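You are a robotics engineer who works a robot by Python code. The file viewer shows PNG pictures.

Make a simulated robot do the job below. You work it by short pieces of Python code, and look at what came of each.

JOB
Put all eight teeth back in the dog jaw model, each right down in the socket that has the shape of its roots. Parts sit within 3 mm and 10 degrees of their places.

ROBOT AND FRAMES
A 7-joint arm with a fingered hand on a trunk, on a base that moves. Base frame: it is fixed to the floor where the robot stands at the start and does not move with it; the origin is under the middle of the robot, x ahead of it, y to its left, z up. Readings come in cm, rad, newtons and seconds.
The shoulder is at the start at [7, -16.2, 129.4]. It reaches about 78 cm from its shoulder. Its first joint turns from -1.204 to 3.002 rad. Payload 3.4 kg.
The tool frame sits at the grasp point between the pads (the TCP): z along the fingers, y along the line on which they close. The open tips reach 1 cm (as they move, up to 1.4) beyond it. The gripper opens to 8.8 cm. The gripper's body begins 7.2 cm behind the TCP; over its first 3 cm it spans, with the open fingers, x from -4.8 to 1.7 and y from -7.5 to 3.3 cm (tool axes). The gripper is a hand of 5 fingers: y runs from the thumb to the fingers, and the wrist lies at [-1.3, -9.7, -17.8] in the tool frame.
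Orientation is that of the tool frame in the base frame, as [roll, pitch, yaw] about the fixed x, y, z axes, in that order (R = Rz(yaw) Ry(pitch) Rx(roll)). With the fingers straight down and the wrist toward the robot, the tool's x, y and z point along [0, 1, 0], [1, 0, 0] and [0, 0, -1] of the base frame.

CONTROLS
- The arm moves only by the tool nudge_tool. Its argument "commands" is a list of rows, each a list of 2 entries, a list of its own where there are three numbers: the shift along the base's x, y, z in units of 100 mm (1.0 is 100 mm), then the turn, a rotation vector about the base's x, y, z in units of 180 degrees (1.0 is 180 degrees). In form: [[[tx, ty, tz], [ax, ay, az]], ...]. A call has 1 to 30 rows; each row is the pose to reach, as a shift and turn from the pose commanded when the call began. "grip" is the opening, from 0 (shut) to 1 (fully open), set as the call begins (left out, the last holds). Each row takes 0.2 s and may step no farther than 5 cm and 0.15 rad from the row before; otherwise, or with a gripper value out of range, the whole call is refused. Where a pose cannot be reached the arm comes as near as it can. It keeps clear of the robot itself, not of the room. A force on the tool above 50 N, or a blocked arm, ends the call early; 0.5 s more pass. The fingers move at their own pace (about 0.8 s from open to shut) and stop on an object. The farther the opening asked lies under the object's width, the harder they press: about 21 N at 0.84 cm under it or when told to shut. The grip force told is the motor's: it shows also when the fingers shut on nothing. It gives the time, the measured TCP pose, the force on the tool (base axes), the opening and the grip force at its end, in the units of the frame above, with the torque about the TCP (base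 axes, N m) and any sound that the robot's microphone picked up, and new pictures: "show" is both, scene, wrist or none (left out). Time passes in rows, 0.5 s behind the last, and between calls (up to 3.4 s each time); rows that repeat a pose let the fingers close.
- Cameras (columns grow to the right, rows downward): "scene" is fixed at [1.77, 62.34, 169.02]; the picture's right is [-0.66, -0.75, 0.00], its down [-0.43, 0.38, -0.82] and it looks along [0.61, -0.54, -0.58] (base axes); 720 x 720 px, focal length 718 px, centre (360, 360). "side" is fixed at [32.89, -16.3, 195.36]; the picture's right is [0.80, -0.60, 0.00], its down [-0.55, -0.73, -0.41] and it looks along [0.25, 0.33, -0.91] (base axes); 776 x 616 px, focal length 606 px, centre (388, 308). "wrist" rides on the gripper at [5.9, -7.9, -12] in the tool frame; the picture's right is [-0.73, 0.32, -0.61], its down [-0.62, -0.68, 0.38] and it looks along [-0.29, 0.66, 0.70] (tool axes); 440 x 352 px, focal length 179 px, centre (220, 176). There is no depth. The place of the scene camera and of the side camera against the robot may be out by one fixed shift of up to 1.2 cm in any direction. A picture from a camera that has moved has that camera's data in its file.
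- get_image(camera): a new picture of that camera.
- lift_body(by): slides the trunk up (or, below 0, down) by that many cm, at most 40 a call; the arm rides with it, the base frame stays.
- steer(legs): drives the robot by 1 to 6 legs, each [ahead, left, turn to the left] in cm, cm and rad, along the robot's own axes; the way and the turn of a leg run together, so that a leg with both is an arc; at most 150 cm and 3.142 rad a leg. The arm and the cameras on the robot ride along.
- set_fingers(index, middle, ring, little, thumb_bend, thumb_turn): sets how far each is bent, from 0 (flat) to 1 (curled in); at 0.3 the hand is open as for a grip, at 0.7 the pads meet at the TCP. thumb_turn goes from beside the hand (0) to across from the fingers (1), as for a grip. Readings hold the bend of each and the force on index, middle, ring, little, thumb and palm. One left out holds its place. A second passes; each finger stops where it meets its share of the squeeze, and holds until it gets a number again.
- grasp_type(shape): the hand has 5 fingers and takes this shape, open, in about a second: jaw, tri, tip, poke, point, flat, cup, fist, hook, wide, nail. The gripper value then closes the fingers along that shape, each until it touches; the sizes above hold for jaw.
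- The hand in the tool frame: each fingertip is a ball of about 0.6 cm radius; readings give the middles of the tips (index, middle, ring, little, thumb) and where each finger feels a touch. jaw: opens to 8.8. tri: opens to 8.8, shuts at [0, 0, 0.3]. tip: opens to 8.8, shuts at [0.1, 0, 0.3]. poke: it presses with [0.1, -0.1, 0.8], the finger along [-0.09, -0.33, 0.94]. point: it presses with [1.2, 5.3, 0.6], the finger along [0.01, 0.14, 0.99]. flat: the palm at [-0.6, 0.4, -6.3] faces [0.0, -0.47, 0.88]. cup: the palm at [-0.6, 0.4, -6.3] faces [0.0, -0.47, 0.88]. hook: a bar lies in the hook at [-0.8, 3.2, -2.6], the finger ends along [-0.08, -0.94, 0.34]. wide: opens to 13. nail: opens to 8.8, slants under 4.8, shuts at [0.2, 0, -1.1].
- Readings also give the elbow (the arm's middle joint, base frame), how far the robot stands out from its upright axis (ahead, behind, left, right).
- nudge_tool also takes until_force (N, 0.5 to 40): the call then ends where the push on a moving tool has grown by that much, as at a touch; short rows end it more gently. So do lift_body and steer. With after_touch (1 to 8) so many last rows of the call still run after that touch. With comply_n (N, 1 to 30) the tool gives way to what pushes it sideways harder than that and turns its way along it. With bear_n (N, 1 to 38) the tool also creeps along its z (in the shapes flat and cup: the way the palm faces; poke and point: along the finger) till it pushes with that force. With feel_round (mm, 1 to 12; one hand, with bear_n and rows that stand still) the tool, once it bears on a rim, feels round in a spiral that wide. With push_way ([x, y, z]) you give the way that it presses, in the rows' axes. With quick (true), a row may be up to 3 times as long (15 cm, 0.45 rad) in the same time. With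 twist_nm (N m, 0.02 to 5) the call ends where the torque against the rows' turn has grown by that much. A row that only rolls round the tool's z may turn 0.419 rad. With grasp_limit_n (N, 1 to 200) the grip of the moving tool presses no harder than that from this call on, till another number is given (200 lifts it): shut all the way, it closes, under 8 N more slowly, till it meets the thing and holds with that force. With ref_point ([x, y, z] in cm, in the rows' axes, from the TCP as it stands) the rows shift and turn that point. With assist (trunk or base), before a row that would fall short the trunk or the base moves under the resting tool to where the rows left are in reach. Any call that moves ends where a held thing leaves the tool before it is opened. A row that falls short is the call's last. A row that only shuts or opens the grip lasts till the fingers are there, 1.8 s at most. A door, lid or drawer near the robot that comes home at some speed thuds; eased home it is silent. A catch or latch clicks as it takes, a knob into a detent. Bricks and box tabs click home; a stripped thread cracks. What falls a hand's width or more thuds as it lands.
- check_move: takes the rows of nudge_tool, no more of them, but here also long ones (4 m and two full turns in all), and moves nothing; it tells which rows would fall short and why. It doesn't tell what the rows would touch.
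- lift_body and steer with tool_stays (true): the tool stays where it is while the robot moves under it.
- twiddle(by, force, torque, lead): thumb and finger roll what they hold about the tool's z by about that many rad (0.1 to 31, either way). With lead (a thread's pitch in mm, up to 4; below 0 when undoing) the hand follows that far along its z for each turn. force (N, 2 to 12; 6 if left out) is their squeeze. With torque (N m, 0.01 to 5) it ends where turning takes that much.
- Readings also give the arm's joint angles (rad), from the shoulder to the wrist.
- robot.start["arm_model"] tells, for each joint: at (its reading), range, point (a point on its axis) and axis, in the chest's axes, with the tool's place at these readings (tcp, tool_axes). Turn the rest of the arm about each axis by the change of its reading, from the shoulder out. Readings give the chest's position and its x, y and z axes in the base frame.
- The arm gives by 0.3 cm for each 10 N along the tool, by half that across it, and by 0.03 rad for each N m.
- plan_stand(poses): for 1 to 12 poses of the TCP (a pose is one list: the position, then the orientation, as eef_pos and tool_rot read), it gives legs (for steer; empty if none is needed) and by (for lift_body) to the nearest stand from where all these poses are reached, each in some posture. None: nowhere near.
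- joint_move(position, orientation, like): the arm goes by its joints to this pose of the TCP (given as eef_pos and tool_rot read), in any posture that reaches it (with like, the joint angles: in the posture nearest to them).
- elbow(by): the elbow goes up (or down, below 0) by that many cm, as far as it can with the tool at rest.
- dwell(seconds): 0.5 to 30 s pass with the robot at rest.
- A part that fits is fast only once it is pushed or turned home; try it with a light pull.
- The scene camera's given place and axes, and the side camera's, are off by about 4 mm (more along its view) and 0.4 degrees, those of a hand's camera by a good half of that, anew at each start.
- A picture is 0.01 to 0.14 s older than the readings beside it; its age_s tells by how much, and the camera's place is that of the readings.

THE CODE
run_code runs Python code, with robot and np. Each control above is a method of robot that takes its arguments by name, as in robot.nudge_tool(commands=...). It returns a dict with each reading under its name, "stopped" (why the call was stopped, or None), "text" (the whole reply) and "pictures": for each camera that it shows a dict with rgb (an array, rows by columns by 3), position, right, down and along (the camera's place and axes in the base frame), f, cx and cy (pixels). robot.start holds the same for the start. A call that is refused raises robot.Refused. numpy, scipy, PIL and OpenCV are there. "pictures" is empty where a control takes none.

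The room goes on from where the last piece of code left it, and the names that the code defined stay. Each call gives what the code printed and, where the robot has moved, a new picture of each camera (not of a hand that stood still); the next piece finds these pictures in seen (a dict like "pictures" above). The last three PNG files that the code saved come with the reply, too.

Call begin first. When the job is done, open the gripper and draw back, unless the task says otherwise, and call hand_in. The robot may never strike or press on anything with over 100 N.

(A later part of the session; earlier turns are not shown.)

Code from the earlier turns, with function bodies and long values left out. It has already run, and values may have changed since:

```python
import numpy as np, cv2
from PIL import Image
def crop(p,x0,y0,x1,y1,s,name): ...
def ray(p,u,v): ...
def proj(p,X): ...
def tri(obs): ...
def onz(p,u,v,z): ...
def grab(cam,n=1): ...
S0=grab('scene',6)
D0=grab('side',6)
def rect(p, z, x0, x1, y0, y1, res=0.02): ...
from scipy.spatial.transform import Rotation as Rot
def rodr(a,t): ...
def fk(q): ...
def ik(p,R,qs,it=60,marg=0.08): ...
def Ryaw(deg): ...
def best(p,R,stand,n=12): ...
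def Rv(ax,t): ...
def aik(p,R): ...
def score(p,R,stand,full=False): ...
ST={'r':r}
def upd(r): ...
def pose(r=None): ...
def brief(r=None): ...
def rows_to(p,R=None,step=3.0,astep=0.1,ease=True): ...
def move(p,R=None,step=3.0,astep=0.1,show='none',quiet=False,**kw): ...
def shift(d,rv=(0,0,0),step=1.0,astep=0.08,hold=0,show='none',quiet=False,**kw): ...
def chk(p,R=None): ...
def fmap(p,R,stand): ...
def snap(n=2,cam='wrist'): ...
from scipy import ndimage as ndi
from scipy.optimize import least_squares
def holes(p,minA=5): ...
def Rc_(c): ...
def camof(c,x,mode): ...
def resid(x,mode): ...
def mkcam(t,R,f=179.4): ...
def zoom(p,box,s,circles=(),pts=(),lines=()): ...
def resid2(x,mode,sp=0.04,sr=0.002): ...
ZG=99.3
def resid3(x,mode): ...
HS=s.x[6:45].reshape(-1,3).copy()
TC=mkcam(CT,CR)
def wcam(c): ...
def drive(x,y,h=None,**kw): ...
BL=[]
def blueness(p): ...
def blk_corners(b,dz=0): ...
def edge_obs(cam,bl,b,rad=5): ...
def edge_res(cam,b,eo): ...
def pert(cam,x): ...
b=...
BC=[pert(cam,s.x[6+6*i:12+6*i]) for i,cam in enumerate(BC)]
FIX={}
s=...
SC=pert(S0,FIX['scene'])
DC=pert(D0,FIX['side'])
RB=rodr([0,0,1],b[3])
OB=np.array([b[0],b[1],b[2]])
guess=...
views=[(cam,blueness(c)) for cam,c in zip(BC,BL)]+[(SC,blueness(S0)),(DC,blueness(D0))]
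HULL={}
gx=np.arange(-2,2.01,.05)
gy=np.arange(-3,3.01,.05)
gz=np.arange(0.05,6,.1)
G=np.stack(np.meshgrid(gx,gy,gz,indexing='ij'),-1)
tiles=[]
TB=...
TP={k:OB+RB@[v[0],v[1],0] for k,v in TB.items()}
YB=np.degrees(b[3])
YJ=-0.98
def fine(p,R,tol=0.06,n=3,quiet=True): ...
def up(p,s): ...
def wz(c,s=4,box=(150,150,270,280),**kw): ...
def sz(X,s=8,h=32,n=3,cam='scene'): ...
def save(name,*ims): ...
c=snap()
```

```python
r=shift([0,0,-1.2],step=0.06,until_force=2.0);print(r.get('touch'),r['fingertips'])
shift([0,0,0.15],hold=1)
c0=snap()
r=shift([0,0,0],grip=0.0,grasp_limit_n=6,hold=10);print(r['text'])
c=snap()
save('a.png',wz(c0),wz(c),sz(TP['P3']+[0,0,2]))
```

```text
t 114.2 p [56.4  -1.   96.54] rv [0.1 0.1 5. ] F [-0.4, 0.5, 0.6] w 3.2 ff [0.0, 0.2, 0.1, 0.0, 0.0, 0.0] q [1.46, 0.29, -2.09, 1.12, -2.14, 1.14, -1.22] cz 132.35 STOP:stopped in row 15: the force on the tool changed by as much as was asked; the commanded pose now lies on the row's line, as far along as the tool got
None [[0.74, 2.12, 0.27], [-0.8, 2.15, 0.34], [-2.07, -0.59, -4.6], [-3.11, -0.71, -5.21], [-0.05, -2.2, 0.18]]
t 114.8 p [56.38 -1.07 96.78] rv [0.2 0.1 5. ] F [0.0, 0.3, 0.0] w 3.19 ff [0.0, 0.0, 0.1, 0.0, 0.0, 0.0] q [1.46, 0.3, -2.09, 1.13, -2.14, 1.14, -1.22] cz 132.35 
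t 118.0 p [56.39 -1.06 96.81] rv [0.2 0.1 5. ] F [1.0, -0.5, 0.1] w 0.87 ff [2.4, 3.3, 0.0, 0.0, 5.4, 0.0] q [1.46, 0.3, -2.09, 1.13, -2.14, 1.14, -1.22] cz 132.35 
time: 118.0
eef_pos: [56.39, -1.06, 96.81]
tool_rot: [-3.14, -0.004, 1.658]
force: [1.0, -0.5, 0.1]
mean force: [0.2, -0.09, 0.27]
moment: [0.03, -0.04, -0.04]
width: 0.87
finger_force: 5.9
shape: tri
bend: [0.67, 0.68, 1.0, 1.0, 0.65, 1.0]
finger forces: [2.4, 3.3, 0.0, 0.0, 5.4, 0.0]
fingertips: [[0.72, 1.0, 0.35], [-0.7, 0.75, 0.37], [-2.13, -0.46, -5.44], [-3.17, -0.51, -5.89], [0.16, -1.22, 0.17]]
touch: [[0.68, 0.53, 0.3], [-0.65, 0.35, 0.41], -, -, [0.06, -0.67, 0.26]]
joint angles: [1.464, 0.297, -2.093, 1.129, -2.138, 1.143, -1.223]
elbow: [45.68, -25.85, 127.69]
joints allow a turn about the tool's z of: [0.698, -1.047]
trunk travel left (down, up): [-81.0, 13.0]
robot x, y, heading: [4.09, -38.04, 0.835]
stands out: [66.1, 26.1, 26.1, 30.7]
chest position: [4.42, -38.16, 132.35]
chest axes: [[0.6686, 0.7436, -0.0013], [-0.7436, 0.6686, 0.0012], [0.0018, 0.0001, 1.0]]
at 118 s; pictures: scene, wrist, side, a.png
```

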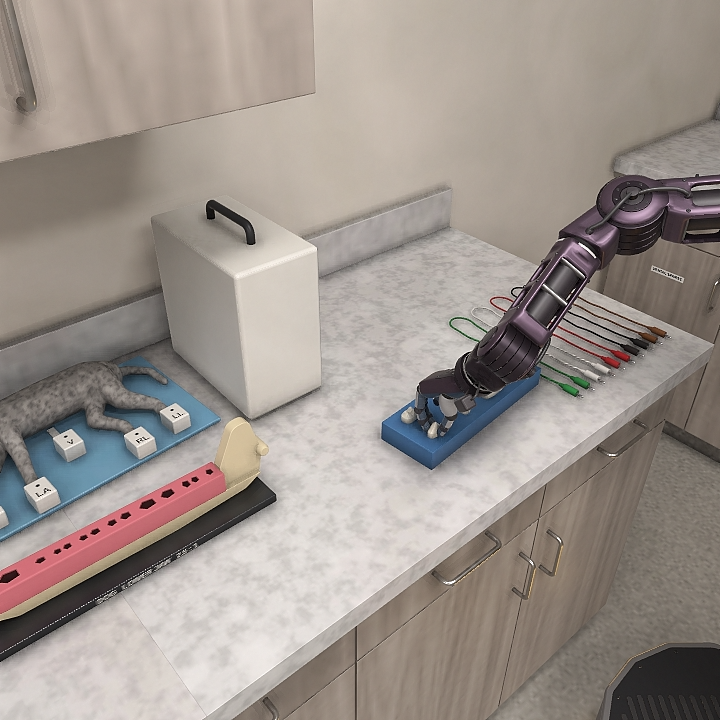

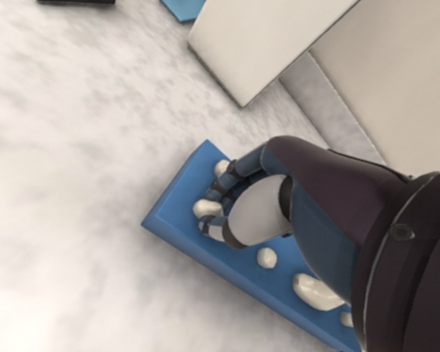

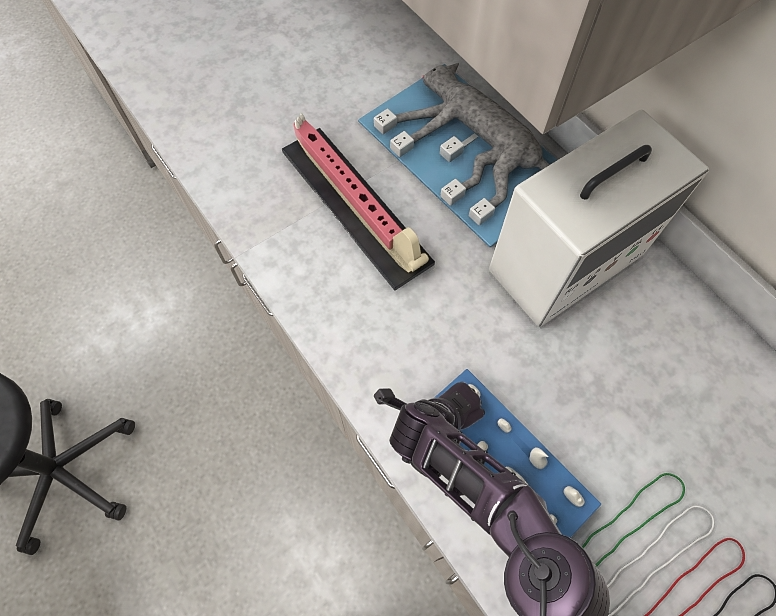

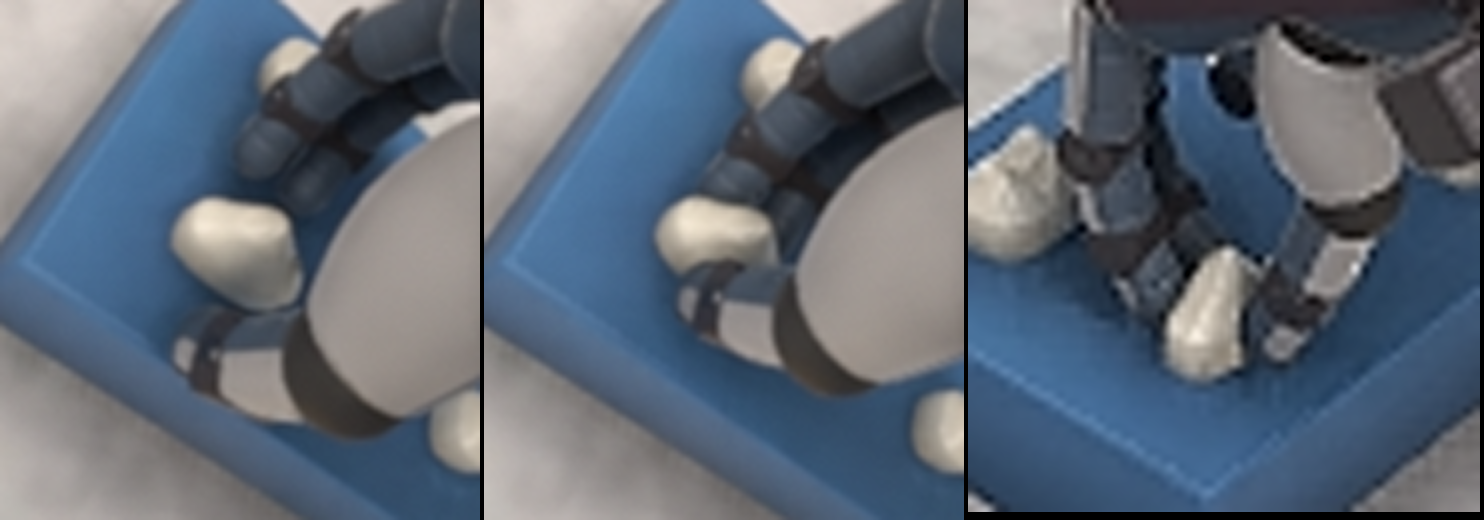

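```python
ims=[]
for dz in (0.6,1.2,1.7):
    r=shift([0,0,dz],step=0.2,hold=2);print(r['fingertips'],r.get('touch'),r.get('mean force'))
    c=snap();ims.append(wz(c,3));
save('a.png',*ims,sz(pose()[0]-[0,0,1.5],8,n=4))
```

```text
t 119.1 p [56.43 -0.93 97.44] rv [0.2 0.1 5. ] F [0.6, 0.0, -0.9] w 0.87 ff [2.3, 3.0, 0.0, 0.0, 5.6, 0.1] q [1.48, 0.3, -2.09, 1.14, -2.13, 1.15, -1.23] cz 132.35 
[[0.72, 1.0, 0.35], [-0.7, 0.75, 0.37], [-2.13, -0.46, -5.44], [-3.17, -0.51, -5.89], [0.16, -1.22, 0.17]] [[0.76, 0.57, 0.26], [-0.68, 0.39, 0.39], None, None, [-0.06, -0.64, 0.32]] [0.27, 0.26, -0.41]
t 120.8 p [56.27 -1.09 98.45] rv [0.2 0.1 5. ] F [0.1, 0.3, -0.4] w 0.87 ff [2.5, 3.1, 0.0, 0.0, 5.4, 0.0] q [1.5, 0.32, -2.08, 1.18, -2.12, 1.17, -1.23] cz 132.35 
[[0.72, 1.0, 0.35], [-0.7, 0.75, 0.37], [-2.13, -0.46, -5.44], [-3.17, -0.51, -5.89], [0.16, -1.22, 0.17]] [[0.71, 0.56, 0.29], [-0.69, 0.41, 0.44], None, None, [0.02, -0.65, 0.31]] [-0.4, -0.58, -0.43]
t 123.1 p [ 56.37  -0.89 100.15] rv [0.2 0.1 5. ] F [-0.4, -0.2, -0.2] w 0.86 ff [2.4, 3.3, 0.0, 0.0, 5.8, 0.0] q [1.54, 0.33, -2.08, 1.21, -2.11, 1.2, -1.24] cz 132.35 
[[0.81, 1.01, 0.36], [-0.82, 0.86, 0.45], [-2.11, -0.43, -5.48], [-3.17, -0.51, -5.89], [-0.03, -1.2, 0.25]] [[0.68, 0.48, 0.32], [-0.74, 0.54, 0.42], None, None, [0.0, -0.69, 0.3]] [0.08, 0.21, 0.05]
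at 123 s; pictures: scene, wrist, side, a.png
```

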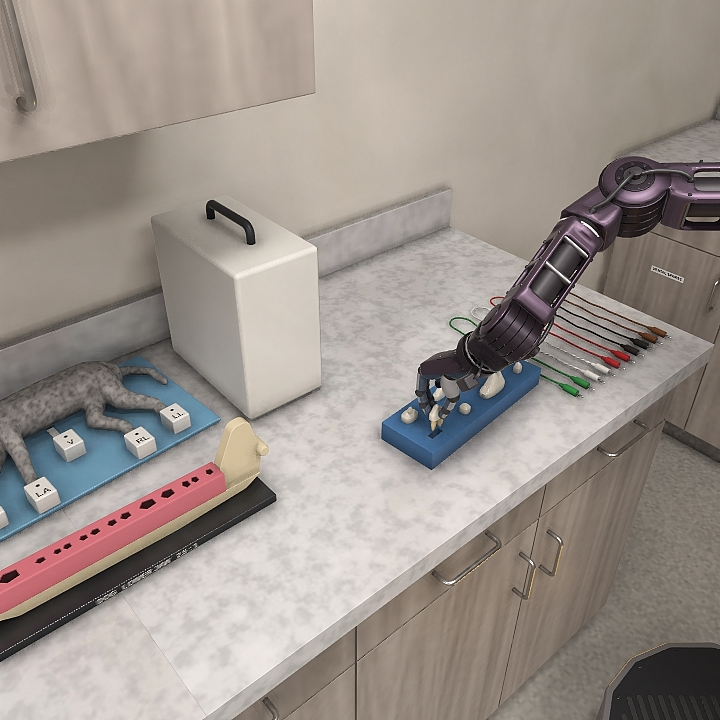

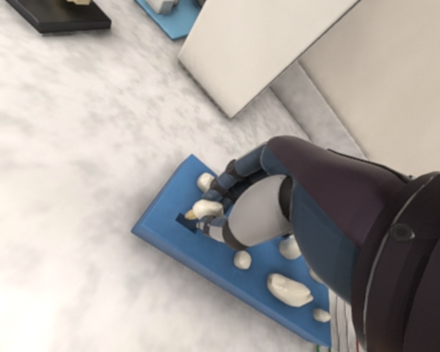

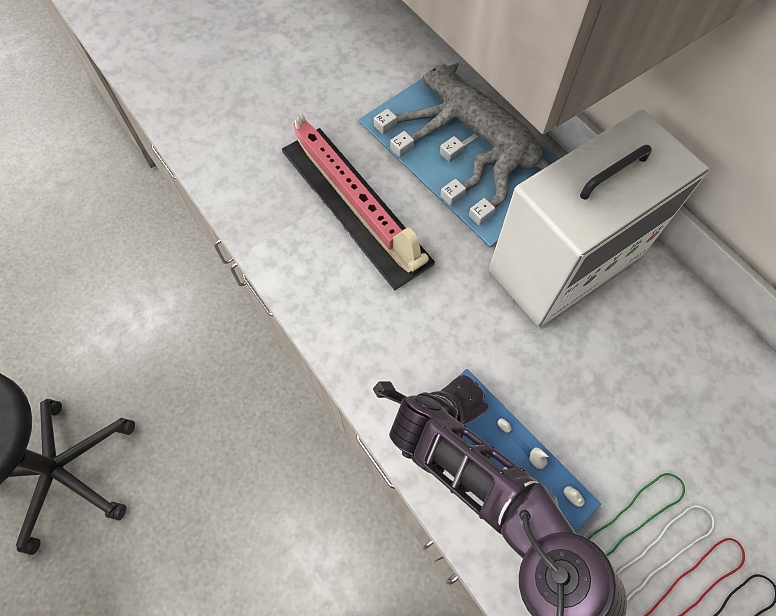

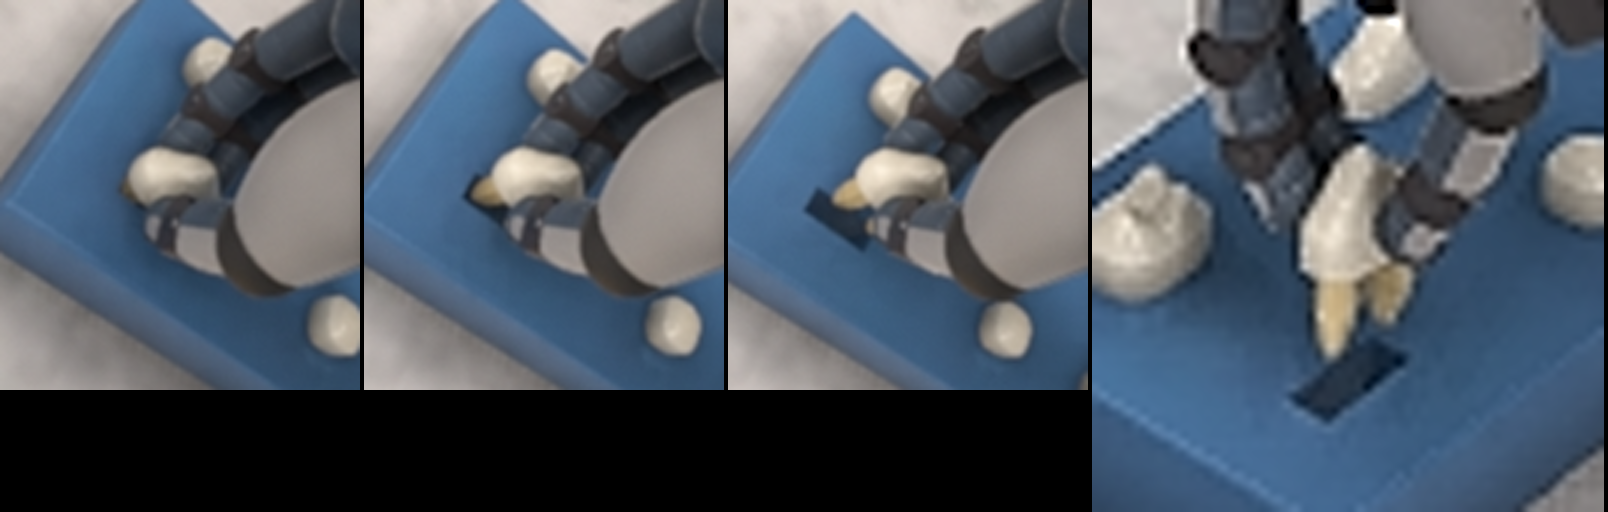

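```python
HELD={'P3':[ (snap(3),grab('scene',4)) ]}
move([58,-8,112],Ryaw(0),step=2)
def look_R(z,xhint):
    z=np.array(z,float);z/=np.linalg.norm(z);x=np.array(xhint,float);x-=z*(x@z);x/=np.linalg.norm(x);return np.array([x,np.cross(z,x),z]).T
Pi=np.array([27,38,147.]);print(proj(SC,Pi),np.linalg.norm(Pi-SC['position']))
stand=(4.4,-15,.835,135)
for z in ([0,1,0],[-.5,1,.3],[.7,1,-.3],[0,1,-1]):
  for xh in ([0,0,1],[-1,0,1],[-1,0,0],[-1,0,-1]):
    R=look_R(z,xh);sc=score(Pi,R,stand,True)
    print(z,xh,'cam dir in tool',(R.T@(SC['position']-Pi)/np.linalg.norm(SC['position']-Pi)).round(2),np.round(sc[0],2),None if sc[1] is None else sc[1].round(2))
```

```text
t 125.0 p [ 58.    -8.17 112.14] rv [-0.2 -0.1 -0.2] F [-0.3, 0.0, -0.2] w 0.84 ff [2.5, 2.4, 0.1, 0.0, 5.0, 0.0] q [1.93, 0.54, -2.22, 1.6, -1.91, 1.31, -1.18] cz 132.19 
[397.53793338 307.00704847] 41.58943776768252
[0, 1, 0] [0, 0, 1] cam dir in tool [ 0.51 -0.6   0.61] 0.18 [ 2.49 -0.2  -2.14  1.68  0.81 -1.23 -2.53]
[0, 1, 0] [-1, 0, 1] cam dir in tool [ 0.79 -0.06  0.61] 0.25 [ 1.12 -0.15 -0.94  1.75 -0.65 -1.12  1.86]
[0, 1, 0] [-1, 0, 0] cam dir in tool [0.6  0.51 0.61] 0.6 [ 1.45  0.19 -1.34  1.73 -0.78 -0.81  1.92]
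[0, 1, 0] [-1, 0, -1] cam dir in tool [0.06 0.79 0.61] 0.72 [ 1.75  0.32 -1.61  1.62 -1.24 -0.43  2.07]
[-0.5, 1, 0.3] [0, 0, 1] cam dir in tool [ 0.29 -0.27  0.92] 0.39 [ 1.19  0.   -0.91  1.8  -0.11 -1.02  2.61]
[-0.5, 1, 0.3] [-1, 0, 1] cam dir in tool [0.39 0.02 0.92] 0.55 [ 1.39  0.16 -1.36  1.64  2.24  0.86 -0.17]
[-0.5, 1, 0.3] [-1, 0, 0] cam dir in tool [0.23 0.32 0.92] 0.56 [ 1.46  0.16 -1.45  1.3   1.27  0.85  0.06]
[-0.5, 1, 0.3] [-1, 0, -1] cam dir in tool [-0.05  0.39  0.92] 0.5 [ 1.44  0.11 -1.2   1.04  0.3   0.92  0.24]
[0.7, 1, -0.3] [0, 0, 1] cam dir in tool [ 0.54 -0.84  0.03] -0.2 [ 2.45 -0.59 -2.17  0.94  1.48 -1.62 -3.07]
[0.7, 1, -0.3] [-1, 0, 1] cam dir in tool [ 0.97 -0.23  0.03] -0.15 [ 2.52 -0.53 -2.26  1.34 -2.05  1.56 -0.23]
[0.7, 1, -0.3] [-1, 0, 0] cam dir in tool [0.74 0.67 0.03] 0.17 [ 1.22 -0.21 -0.97  1.71  2.56  1.25 -2.37]
[0.7, 1, -0.3] [-1, 0, -1] cam dir in tool [0.07 1.   0.03] 0.48 [ 2.26  0.1  -1.93  1.78  0.16 -0.93  1.24]
[0, 1, -1] [0, 0, 1] cam dir in tool [ 0.8  -0.6   0.07] 0.15 [ 2.52 -0.25 -2.03  1.14  1.74 -1.22  2.44]
[0, 1, -1] [-1, 0, 1] cam dir in tool [0.95 0.3  0.07] 0.45 [ 2.34  0.06 -1.85  1.59 -2.22  0.96 -1.08]
[0, 1, -1] [-1, 0, 0] cam dir in tool [0.6  0.8  0.07] 0.63 [ 2.08  0.23 -1.61  1.62  0.79 -0.69  1.31]
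[0, 1, -1] [-1, 0, -1] cam dir in tool [0.03 1.   0.07] 0.65 [ 2.05  0.25 -1.59  1.42  1.74 -0.4  -0.16]
at 125 s; pictures: scene, wrist, side
```

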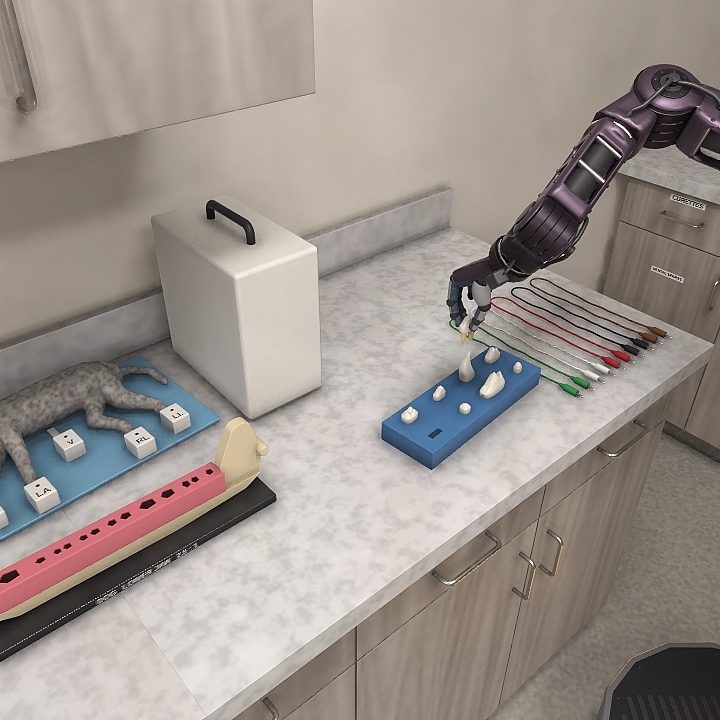

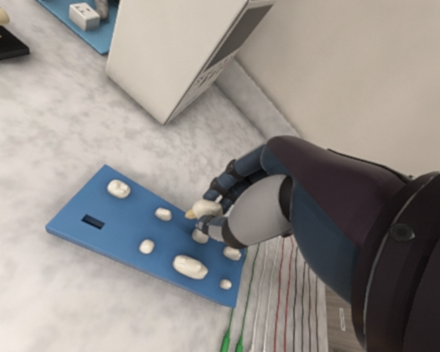

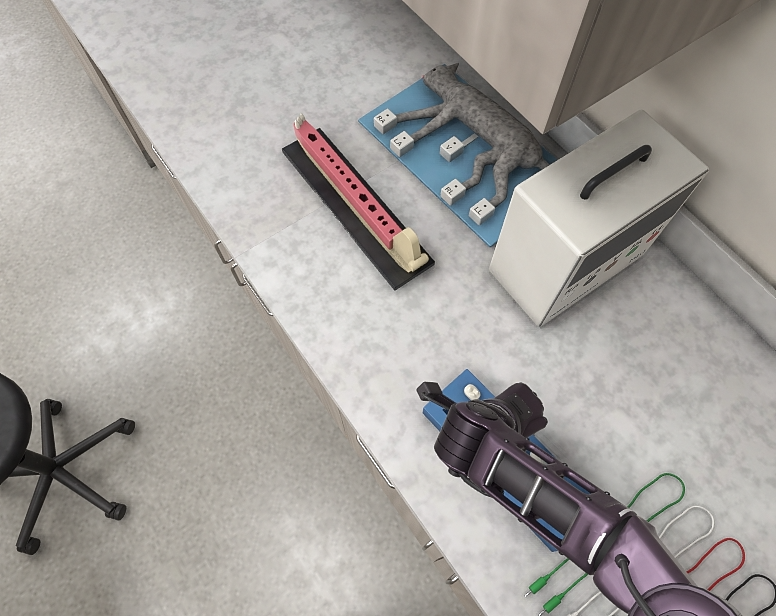

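```python
drive(4.4,-12)
QH=np.array(ST['r']['joint angles']);PH=pose()[0]
Pi=np.array([27,41,149.])
for z,xh in(([0,1,0],[-1,0,1]),([0,1,-1],[-1,0,1]),([0,1,-1],[-1,0,0]),([0,1,0],[-1,0,0])):
    chk(Pi,look_R(z,xh))
```

```text
t 127.3 p [ 57.72  18.28 112.02] rv [-0.4 -0.  -0.2] F [-0.1, 0.0, -0.5] w 0.87 ff [2.7, 2.9, 0.1, 0.0, 5.5, 0.0] q [1.93, 0.54, -2.22, 1.6, -1.91, 1.31, -1.18] cz 132.22 
   base [4.12, -11.72, 132.22] [3.52, -11.54, 0.832]
every row is in reach
fingertips at the last pose, as now bent (base frame): [[27.1, 41.2, 150.3], [28.1, 41.3, 149.0], [28.2, 35.5, 147.2], [28.8, 35.1, 146.4], [26.0, 41.2, 148.2]]
every row is in reach
fingertips at the last pose, as now bent (base frame): [[26.9, 42.1, 149.7], [28.1, 41.3, 148.9], [28.4, 36.0, 151.8], [29.2, 35.2, 151.6], [26.2, 40.4, 148.2]]
every row is in reach
fingertips at the last pose, as now bent (base frame): [[26.2, 41.9, 149.5], [27.8, 41.7, 149.3], [29.1, 36.8, 152.6], [30.1, 36.4, 152.8], [26.9, 40.2, 148.0]]
would fall short: row 11, 12, 13, 14, 15 (row 11: joint 3, 5 at its end (1 is at the shoulder); short by 3.0 cm and 0.122 rad; another posture of the arm reaches the last pose; with assist the robot looks for a place from which the rows are in reach)
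fingertips at the last pose, as now bent (base frame): [[26.2, 41.2, 150.0], [27.8, 41.3, 149.8], [29.1, 35.5, 148.6], [30.1, 35.1, 148.5], [26.9, 41.2, 147.8]]
at 127 s; pictures: scene, wrist, side
```

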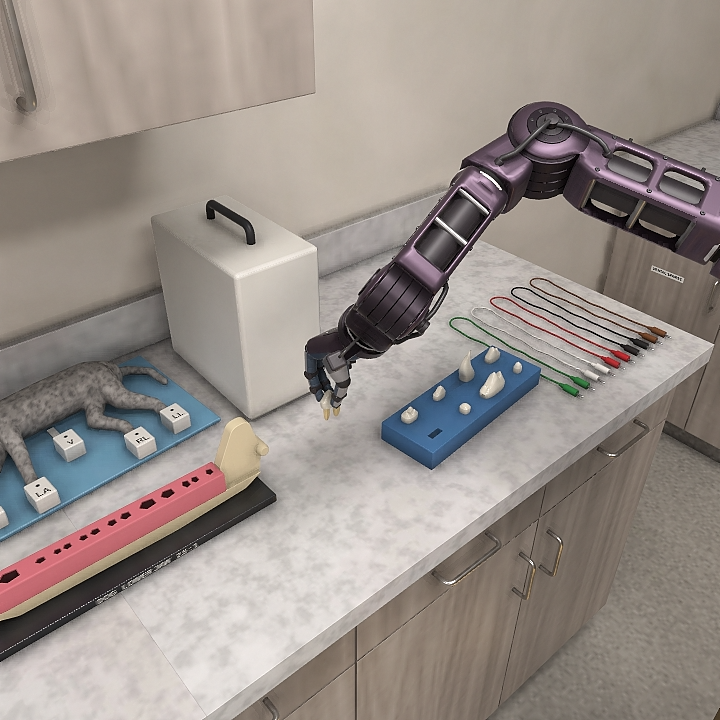

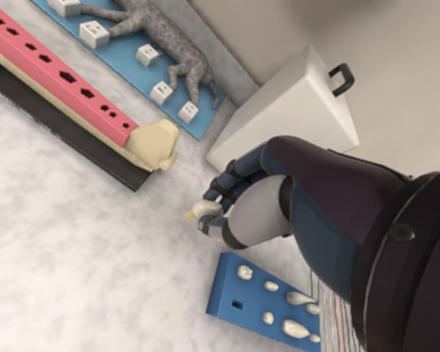

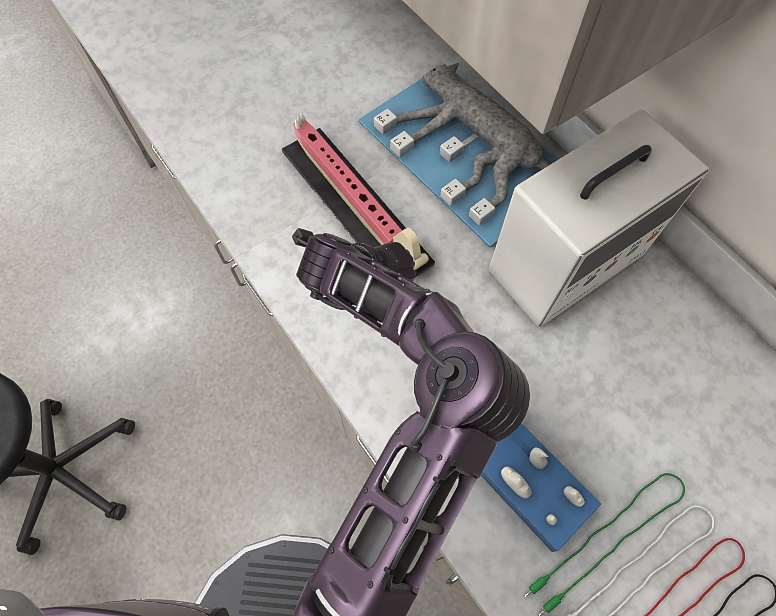

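```python
def ok(p,R):
    t=robot.check_move(commands=rows_to(p,R,4.5,.14)[:30])['text'];return t.startswith('every row'),t
def sshot(n=4):
    c=grab('scene',n);c['tp'],c['tR']=pose();c['tips']=np.array(ST['r']['fingertips']);return c
def tz(c,s=7,h=36,off=(0,0,1.4),**kw):
    u,v=proj(SC,c['tp']+c['tR']@np.array(off)).astype(int);return zoom(c,(u-h,v-h,u+h,v+h),s,**kw)
VIEWS=[look_R([0,1,-1],[-1,0,1.5]),look_R([0,1,-1],[-1,0,0]),look_R([0,1,-1],[-1,0,-1]),look_R([0,1,0],[-1,0,-1]),look_R([-.7,.7,.45],[-.2,0.3,-1])]
INS={'P3':[]}
for R in VIEWS:
    good,t=ok(Pi,R)
    if not good: print(t);continue
    move(Pi,R,step=2.5,astep=0.08);upd(robot.dwell(seconds=.5));c=sshot();INS['P3'].append(c)
    print('   camdir',(c['tR'].T@(SC['position']-c['tp'])/np.linalg.norm(SC['position']-c['tp'])).round(2))
ims=[tz(c) for c in INS['P3']]
save('a.png',*ims[:3]);
if len(ims)>3:save('b.png',*ims[3:])
```

```text
t 132.2 p [ 26.96  40.83 149.08] rv [ 43.1 -17.   40.7] F [-0.7, 0.7, 0.5] w 0.77 ff [2.7, 2.4, 0.1, 0.0, 5.0, 0.0] q [2.41, 0.02, -1.79, 1.43, -1.99, 1.05, -1.13] cz 132.26 
   camdir [1.   0.05 0.06]
t 135.9 p [ 26.92  41.09 149.04] rv [ 35.3 -35.3  84.8] F [-0.2, 0.4, -0.3] w 0.77 ff [2.6, 2.7, 0.0, 0.1, 5.4, 0.1] q [2.38, 0.18, -1.89, 1.51, -2.13, 0.45, -1.75] cz 132.26 
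   camdir [0.65 0.76 0.06]
t 138.5 p [ 27.04  41.06 148.87] rv [ 24.4 -48.8 117.6] F [0.1, 0.5, -0.8] w 0.74 ff [2.5, 2.6, 0.1, 0.1, 5.1, 0.0] q [2.59, 0.0, -2.42, 1.28, -2.19, -0.4, -1.82] cz 132.25 
   camdir [0.08 1.   0.04]
t 141.8 p [ 27.04  41.01 149.01] rv [  42.  -101.1  101. ] F [-0.5, 0.4, 0.3] w 0.73 ff [2.5, 2.4, 0.0, 0.0, 5.0, 0.0] q [1.5, 0.25, -1.09, 1.58, -2.88, 0.06, -2.83] cz 132.27 
   camdir [0.1  0.81 0.58]
would fall short: row 4, 5, 6, 7, 8 (row 4: joint 5, 7 at its end (1 is at the shoulder); short by 0.1 cm and 0.122 rad; no clear posture reaches the last pose from here; it does with the base 10.0 cm ahead and 0.0 to the left; it does with the tool turned by [-0.122, 0.175, -0.471] rad about the base axes; with assist the robot looks for a place from which the rows are in reach)
fingertips at the last pose, as now bent (base frame): [[25.9, 40.8, 148.5], [26.3, 40.4, 149.9], [31.3, 37.0, 148.7], [31.9, 36.5, 149.4], [27.7, 42.0, 149.2]]
at 142 s; pictures: scene, wrist, side, a.png, b.png
```

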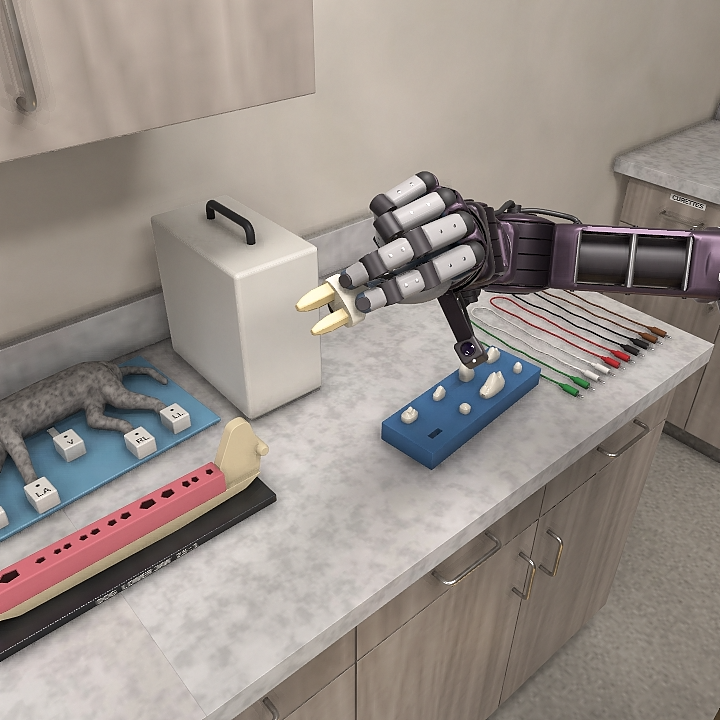

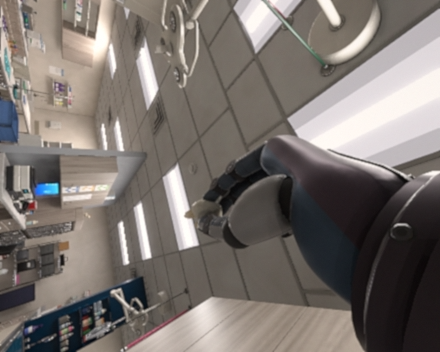

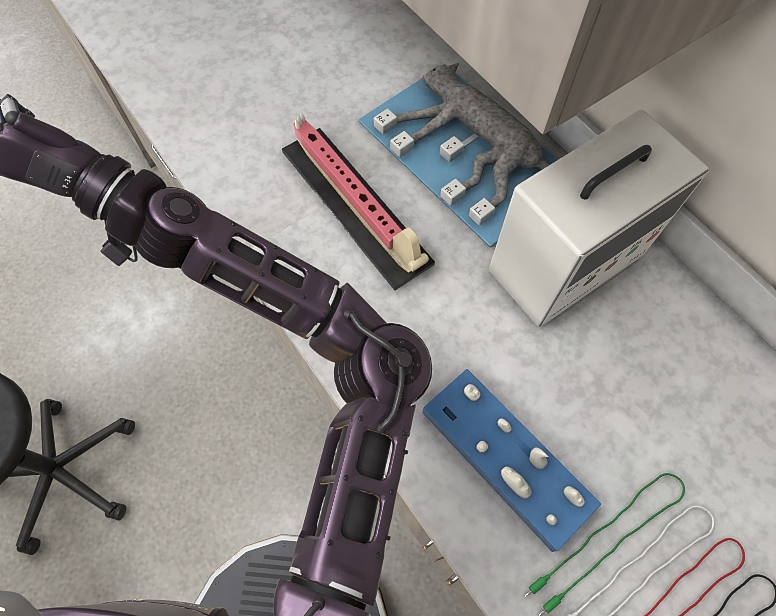

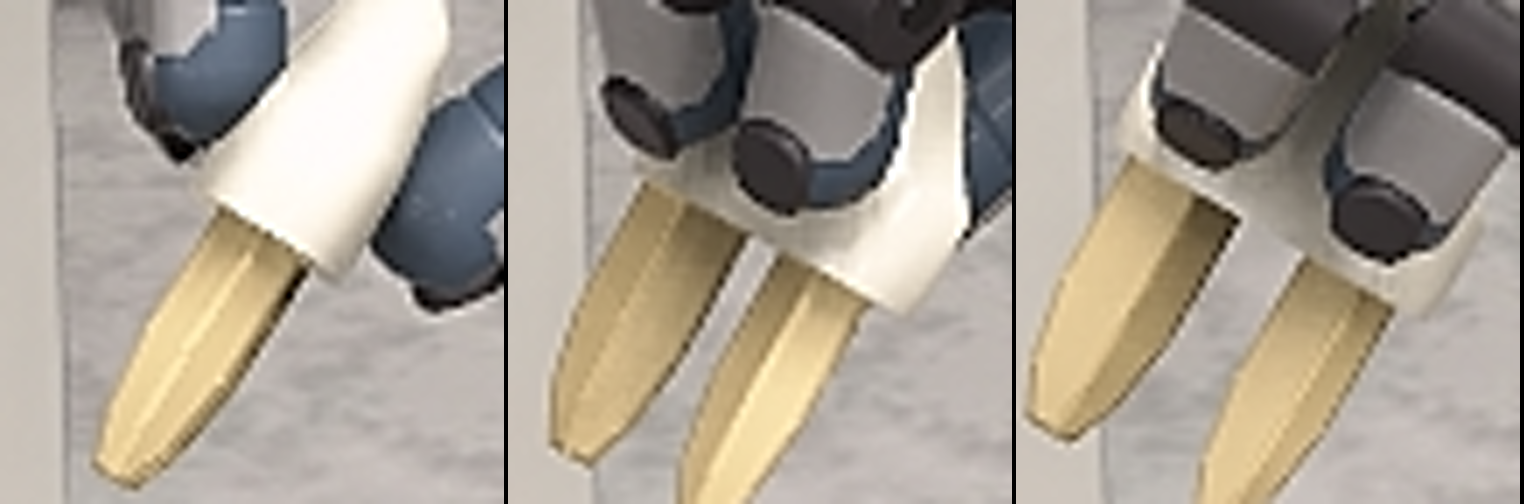

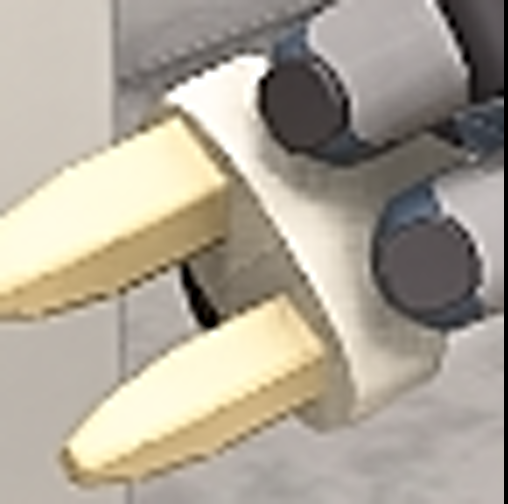

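```python
for R in (VIEWS[2],VIEWS[1],VIEWS[0]):
    move(Pi,R,step=2.5,astep=0.08)
print(ok(PH,Ryaw(0))[1])
move(PH,Ryaw(0),step=2.5,astep=0.08);print(QH)
c=snap(3);HELD['P3'].append(c)
save('a.png',wz(HELD['P3'][0][0],8,(170,180,240,250)),wz(c,8,(170,180,240,250)))
ims=[tz(c,6,44,(0,0,2)) for c in INS['P3']]
save('b.png',*ims[:2]);save('c.png',*ims[2:])
print([proj(SC,c['tp']+c['tR']@[0,0,2]).astype(int) for c in INS['P3']],ST['r']['fingertips'])
```

```text
t 144.9 p [ 26.82  40.85 149.1 ] rv [ 25.1 -48.6 117.2] F [0.4, -0.4, -0.3] w 0.71 ff [2.4, 2.3, 0.0, 0.1, 4.9, 0.0] q [2.6, -0.0, -2.44, 1.28, -2.14, -0.42, -1.84] cz 132.1 
t 146.9 p [ 27.19  41.32 148.89] rv [ 35.  -35.2  85.2] F [0.8, 0.1, 0.1] w 0.71 ff [2.4, 2.4, 0.0, 0.1, 4.8, 0.0] q [2.44, 0.15, -1.99, 1.49, -2.12, 0.37, -1.67] cz 132.26 
t 149.8 p [ 26.84  40.89 149.04] rv [ 42.6 -17.3  41.1] F [0.7, 0.3, 0.1] w 0.71 ff [2.4, 2.3, 0.1, 0.1, 4.8, 0.1] q [2.46, 0.0, -1.86, 1.43, -1.94, 1.0, -1.11] cz 132.11 
every row is in reach
fingertips at the last pose, as now bent (base frame): [[58.7, 18.9, 111.7], [58.6, 17.4, 111.6], [57.4, 16.1, 117.5], [57.3, 15.1, 117.9], [56.6, 18.2, 111.8]]
t 154.8 p [ 57.73  18.14 112.14] rv [ 0.1  0.1 -0.1] F [0.1, 0.2, -1.2] w 0.84 ff [2.4, 2.6, 0.1, 0.0, 4.9, 0.0] q [2.01, 0.48, -2.38, 1.6, -1.83, 1.2, -1.14] cz 132.35 
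[ 1.929  0.538 -2.222  1.595 -1.909  1.311 -1.182]
[array([341, 323]), array([338, 326]), array([338, 327]), array([329, 306])] [[0.69, 0.83, 0.33], [-0.79, 0.81, 0.37], [-2.11, -0.43, -5.48], [-3.17, -0.51, -5.89], [0.04, -1.18, 0.24]]
at 155 s; pictures: scene, wrist, side, a.png, b.png, c.png
```

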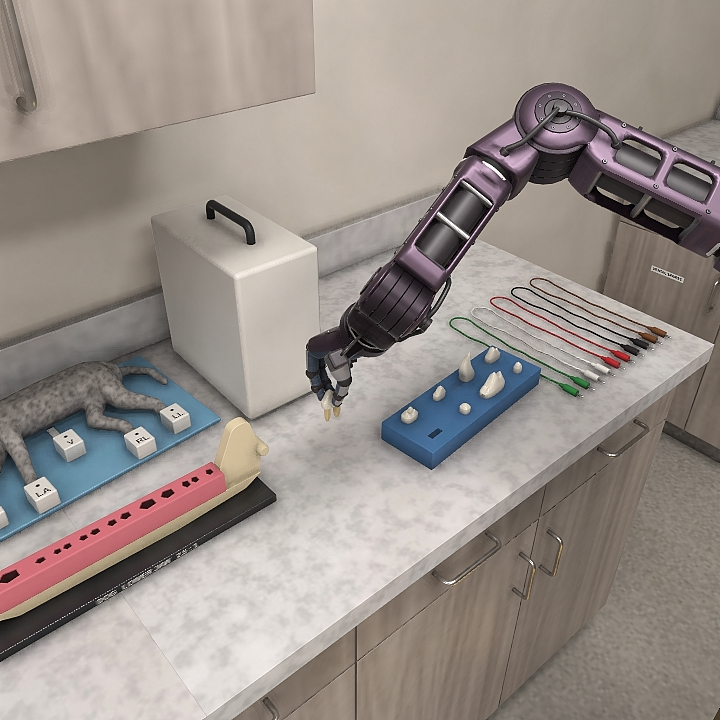

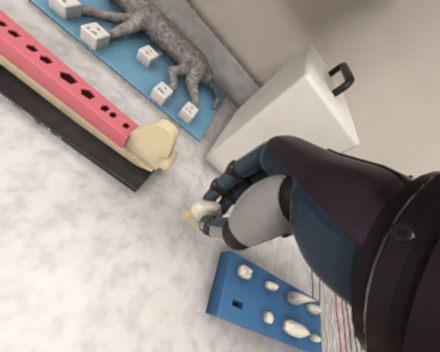

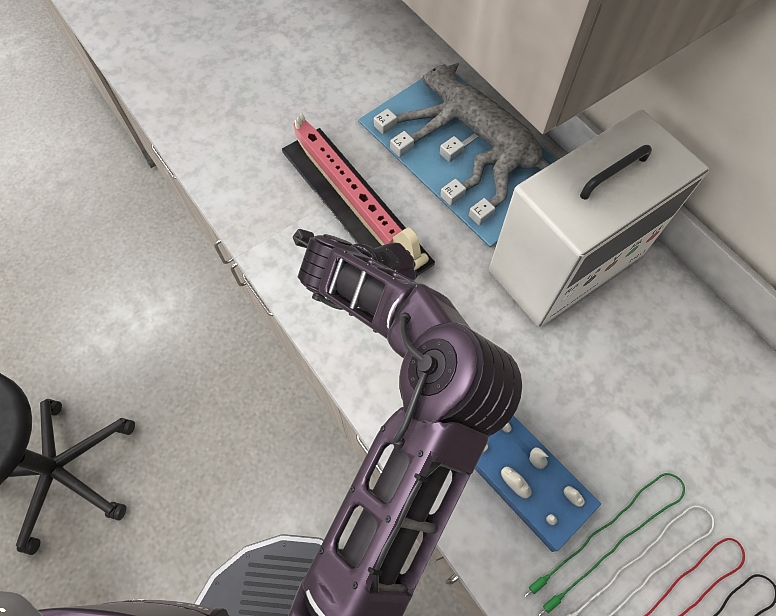

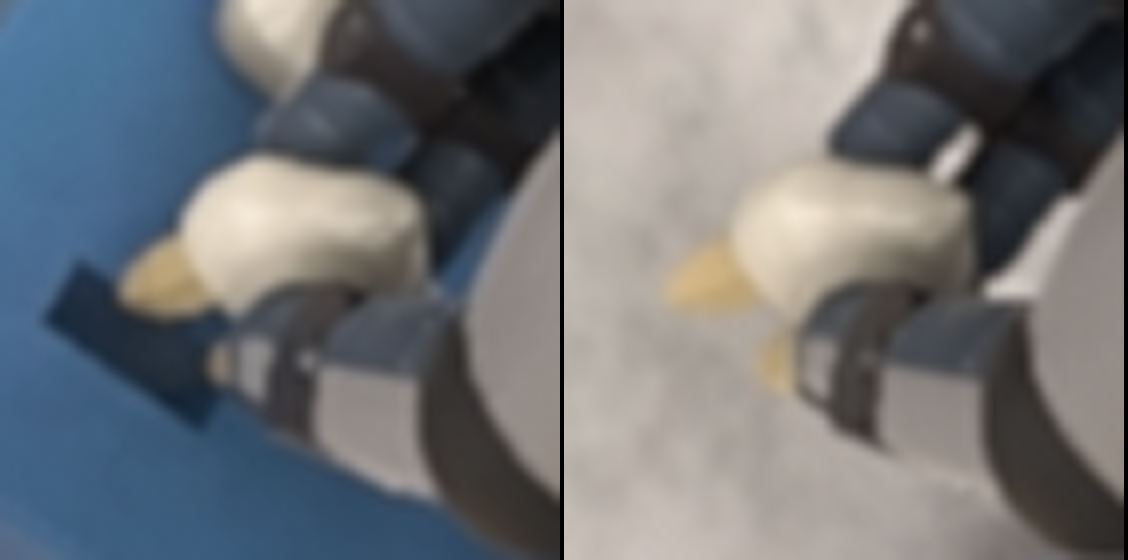

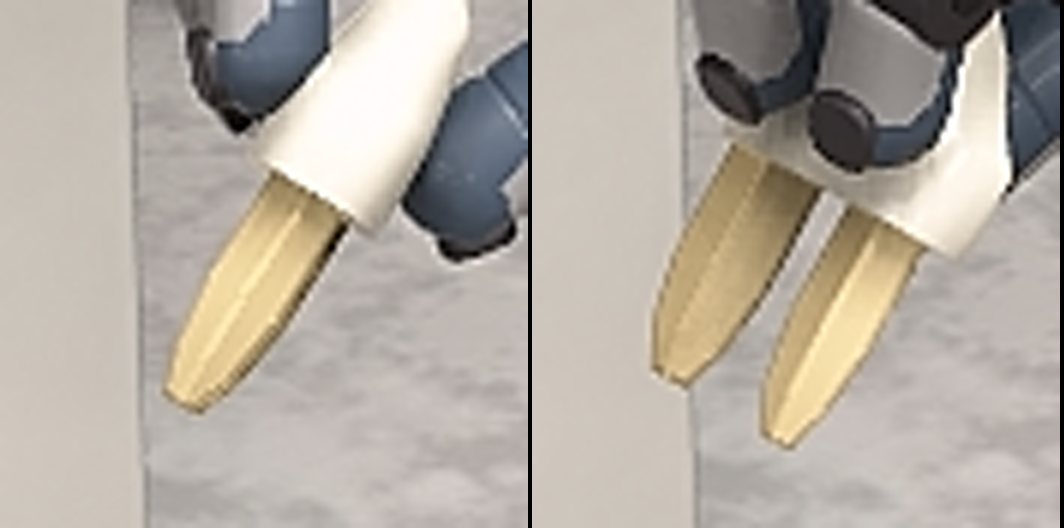

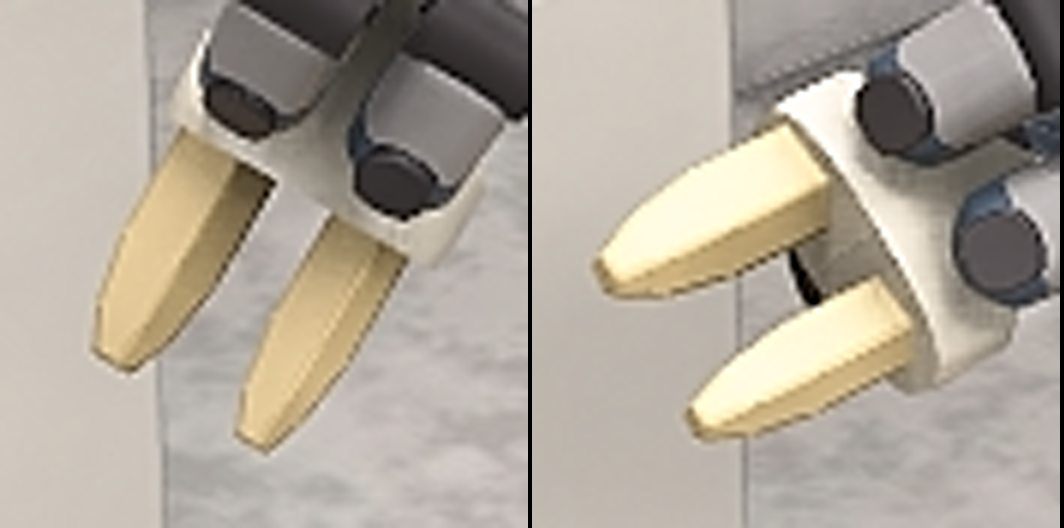

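```python
def inhand(views,pts,wrist=None,s=6,h=44,off=(0,0,2),prior=None):
    # pts: {name:{view:(x,y) in zoomed tile}}
    names=list(pts);n=len(names);nv=len(views)
    def f(x):
        X=x[:3*n].reshape(-1,3);g=x[3*n:3*n+2];dv=x[3*n+2:].reshape(-1,2);out=[]
        for k,nm in enumerate(names):
            for i,(a,b_) in pts[nm].items():
                c=views[i];o=proj(SC,c['tp']+c['tR']@np.array(off)).astype(int)-h
                out.append((proj(SC,c['tp']+c['tR']@X[k])+g+dv[i]-(o+np.array([a,b_])/s))/.5)
            if wrist and nm in wrist: out.append((proj(TC,X[k])-wrist[nm])/.6)
        out.append((g-(prior[0] if prior else 0))/(prior[1] if prior else 8));out.append(dv.ravel()/1.0)
        return np.concatenate(out)
    x0=np.r_[np.tile([0,0,2.],n),np.zeros(2+2*nv)]
    r=least_squares(f,x0);X=dict(zip(names,r.x[:3*n].reshape(-1,3)))
    print('cost',round(r.cost,2),'g',r.x[3*n:3*n+2].round(1),'dv',r.x[3*n+2:].round(1))
    for k in X:print('  ',k,X[k].round(2),'wrist px',proj(TC,X[k]).round(1))
    return X
pts={'ft':{0:(185,402),1:(245,441),2:(253,442),3:(161,422)},'rt':{1:(138,378),2:(114,361),3:(70,277)},
     'fb':{0:(308,197),1:(353,228),2:(368,237)},'rb':{1:(245,168),2:(229,155)}}
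X=inhand(INS['P3'],pts)
def toothframe(X):
    if 'rt' in X:
        z=(X['ft']+X['rt']-X['fb']-X['rb'])/2;x=(X['ft']+X['fb']-X['rt']-X['rb'])/2;o=(X['fb']+X['rb'])/2
        print('root length',np.linalg.norm(z).round(2),'spacing',np.linalg.norm(x).round(2))
    else:
        z=X['ft']-X['fb'];x=np.array([1.,0,0]);o=X['fb'];print('root length',np.linalg.norm(z).round(2))
    R=look_R(z,x);print('origin',o.round(2),'rotvec deg (tool)',np.degrees(Rot.from_matrix(R).as_rotvec()).round(1));return o,R
o,Rt=toothframe(X)
c=HELD['P3'][1]
save('a.png',wz(c,8,(170,180,240,250),pts=[(proj(TC,v),(255,0,0)) for v in X.values()]))
```

```text
cost 1.98 g [-4.3 -2. ] dv [ 0.2 -0.2 -0.4  0.1  0.3 -0.  -0.2  0.1]
   ft [ 0.98 -0.22  3.38] wrist px [183.4 216. ]
   rt [-0.49 -0.31  3.45] wrist px [194.8 225.5]
   fb [ 0.84 -0.16  1.27] wrist px [196.4 210.7]
   rb [-0.59 -0.12  1.31] wrist px [208.8 219.7]
root length 2.13 spacing 1.46
origin [ 0.13 -0.14  1.29] rotvec deg (tool) [3.4 3.2 0.7]
at 155 s; pictures: a.png
```

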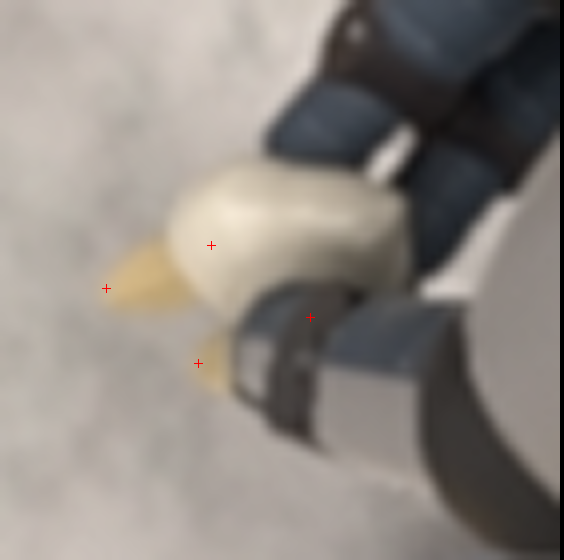

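```python
SOCK={'C':[0],'P1':[1],'P2':[2,3],'P3':[4,5],'P4':[6,7],'M1':[8,9],'M2':[10,11],'M3':[12]}
def locate(c,near=None,verbose=True):
    cam=wcam(c);hh=holes(c);d=[]
    for u,v,a in hh:
        X=onz(cam,u,v,ZG);e=X-HS;j=np.linalg.norm(e[:,:2],axis=1).argmin()
        if np.linalg.norm(e[j,:2])<0.6:d.append((j,*e[j,:2]))
    d=np.array(d).reshape(-1,3)
    if verbose:print('holes',[(int(j),round(float(a),2),round(float(b_),2)) for j,a,b_ in d])
    return np.r_[np.median(d[:,1:],0),0] if len(d) else None
def target(k,o,Rt,h,d=np.zeros(3),flip=False):
    R=Ryaw(YJ+(180 if flip else 0))@Rt.T;S_=HS[SOCK[k]].mean(0)+d;S_[2]=ZG
    return S_+[0,0,h]-R@o,R
def overlay(c,X,s=8,box=(160,170,240,250),d=np.zeros(3)):
    cam=wcam(c)
    pts=[(proj(TC,v),(255,0,0)) for k,v in X.items() if k[1]=='t']+[(proj(cam,h_+d),(0,255,0)) for h_ in HS]
    return wz(c,s,box,pts=pts)
drive(12.5,20)
p,R=target('P3',o,Rt,5.5);move(p,R,step=2);upd(robot.dwell(seconds=.5))
c=snap(3);d=locate(c);print(d)
p,R=target('P3',o,Rt,2.7,d);fine(p,R,quiet=False)
c2=snap(3);print(locate(c2))
save('a.png',overlay(c,X),overlay(c2,X),sz(HS[4]+[0,0,1.5],8))
```

```text
t 157.4 p [ 66.83  50.41 111.94] rv [ 0.   0.1 -0.2] F [0.5, -1.1, -0.1] w 0.84 ff [2.4, 2.6, 0.0, 0.1, 4.9, 0.0] q [2.01, 0.48, -2.38, 1.6, -1.83, 1.19, -1.14] cz 132.31 
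   base [12.94, 20.5, 132.31] [12.92, 20.03, 0.844]
t 158.7 p [ 68.77  48.09 106.06] rv [-3.  -3.6 -0.2] F [-1.3, -0.4, -0.4] w 0.84 ff [2.4, 2.6, 0.1, 0.0, 4.9, 0.0] q [1.87, 0.5, -2.39, 1.58, -2.01, 1.2, -1.08] cz 132.27 
holes [(0, 0.04, 0.03), (1, 0.04, 0.03), (2, 0.05, 0.03), (3, 0.05, 0.04), (4, 0.05, 0.04), (5, 0.06, 0.04), (6, 0.06, 0.04), (7, 0.06, 0.04), (8, 0.05, 0.04), (9, 0.07, 0.05), (10, 0.06, 0.04), (11, 0.08, 0.03), (12, 0.03, 0.03)]
[0.05105322 0.03803973 0.        ]
t 163.7 p [ 68.92  48.04 103.18] rv [-3.3 -3.2 -0.3] F [-0.5, -0.9, 0.6] w 0.78 ff [2.6, 2.5, 0.0, 0.0, 5.0, 0.1] q [1.77, 0.51, -2.34, 1.52, -2.07, 1.2, -1.08] cz 132.25 
holes [(0, -0.02, -0.02), (1, -0.02, -0.01), (2, -0.01, -0.01), (3, 0.01, -0.0), (8, -0.01, 0.02), (9, -0.01, 0.02), (10, -0.01, 0.03), (11, -0.0, -0.0), (12, -0.04, 0.02)]
[-0.00802799 -0.00239321  0.        ]
at 164 s; pictures: scene, wrist, side, a.png
```

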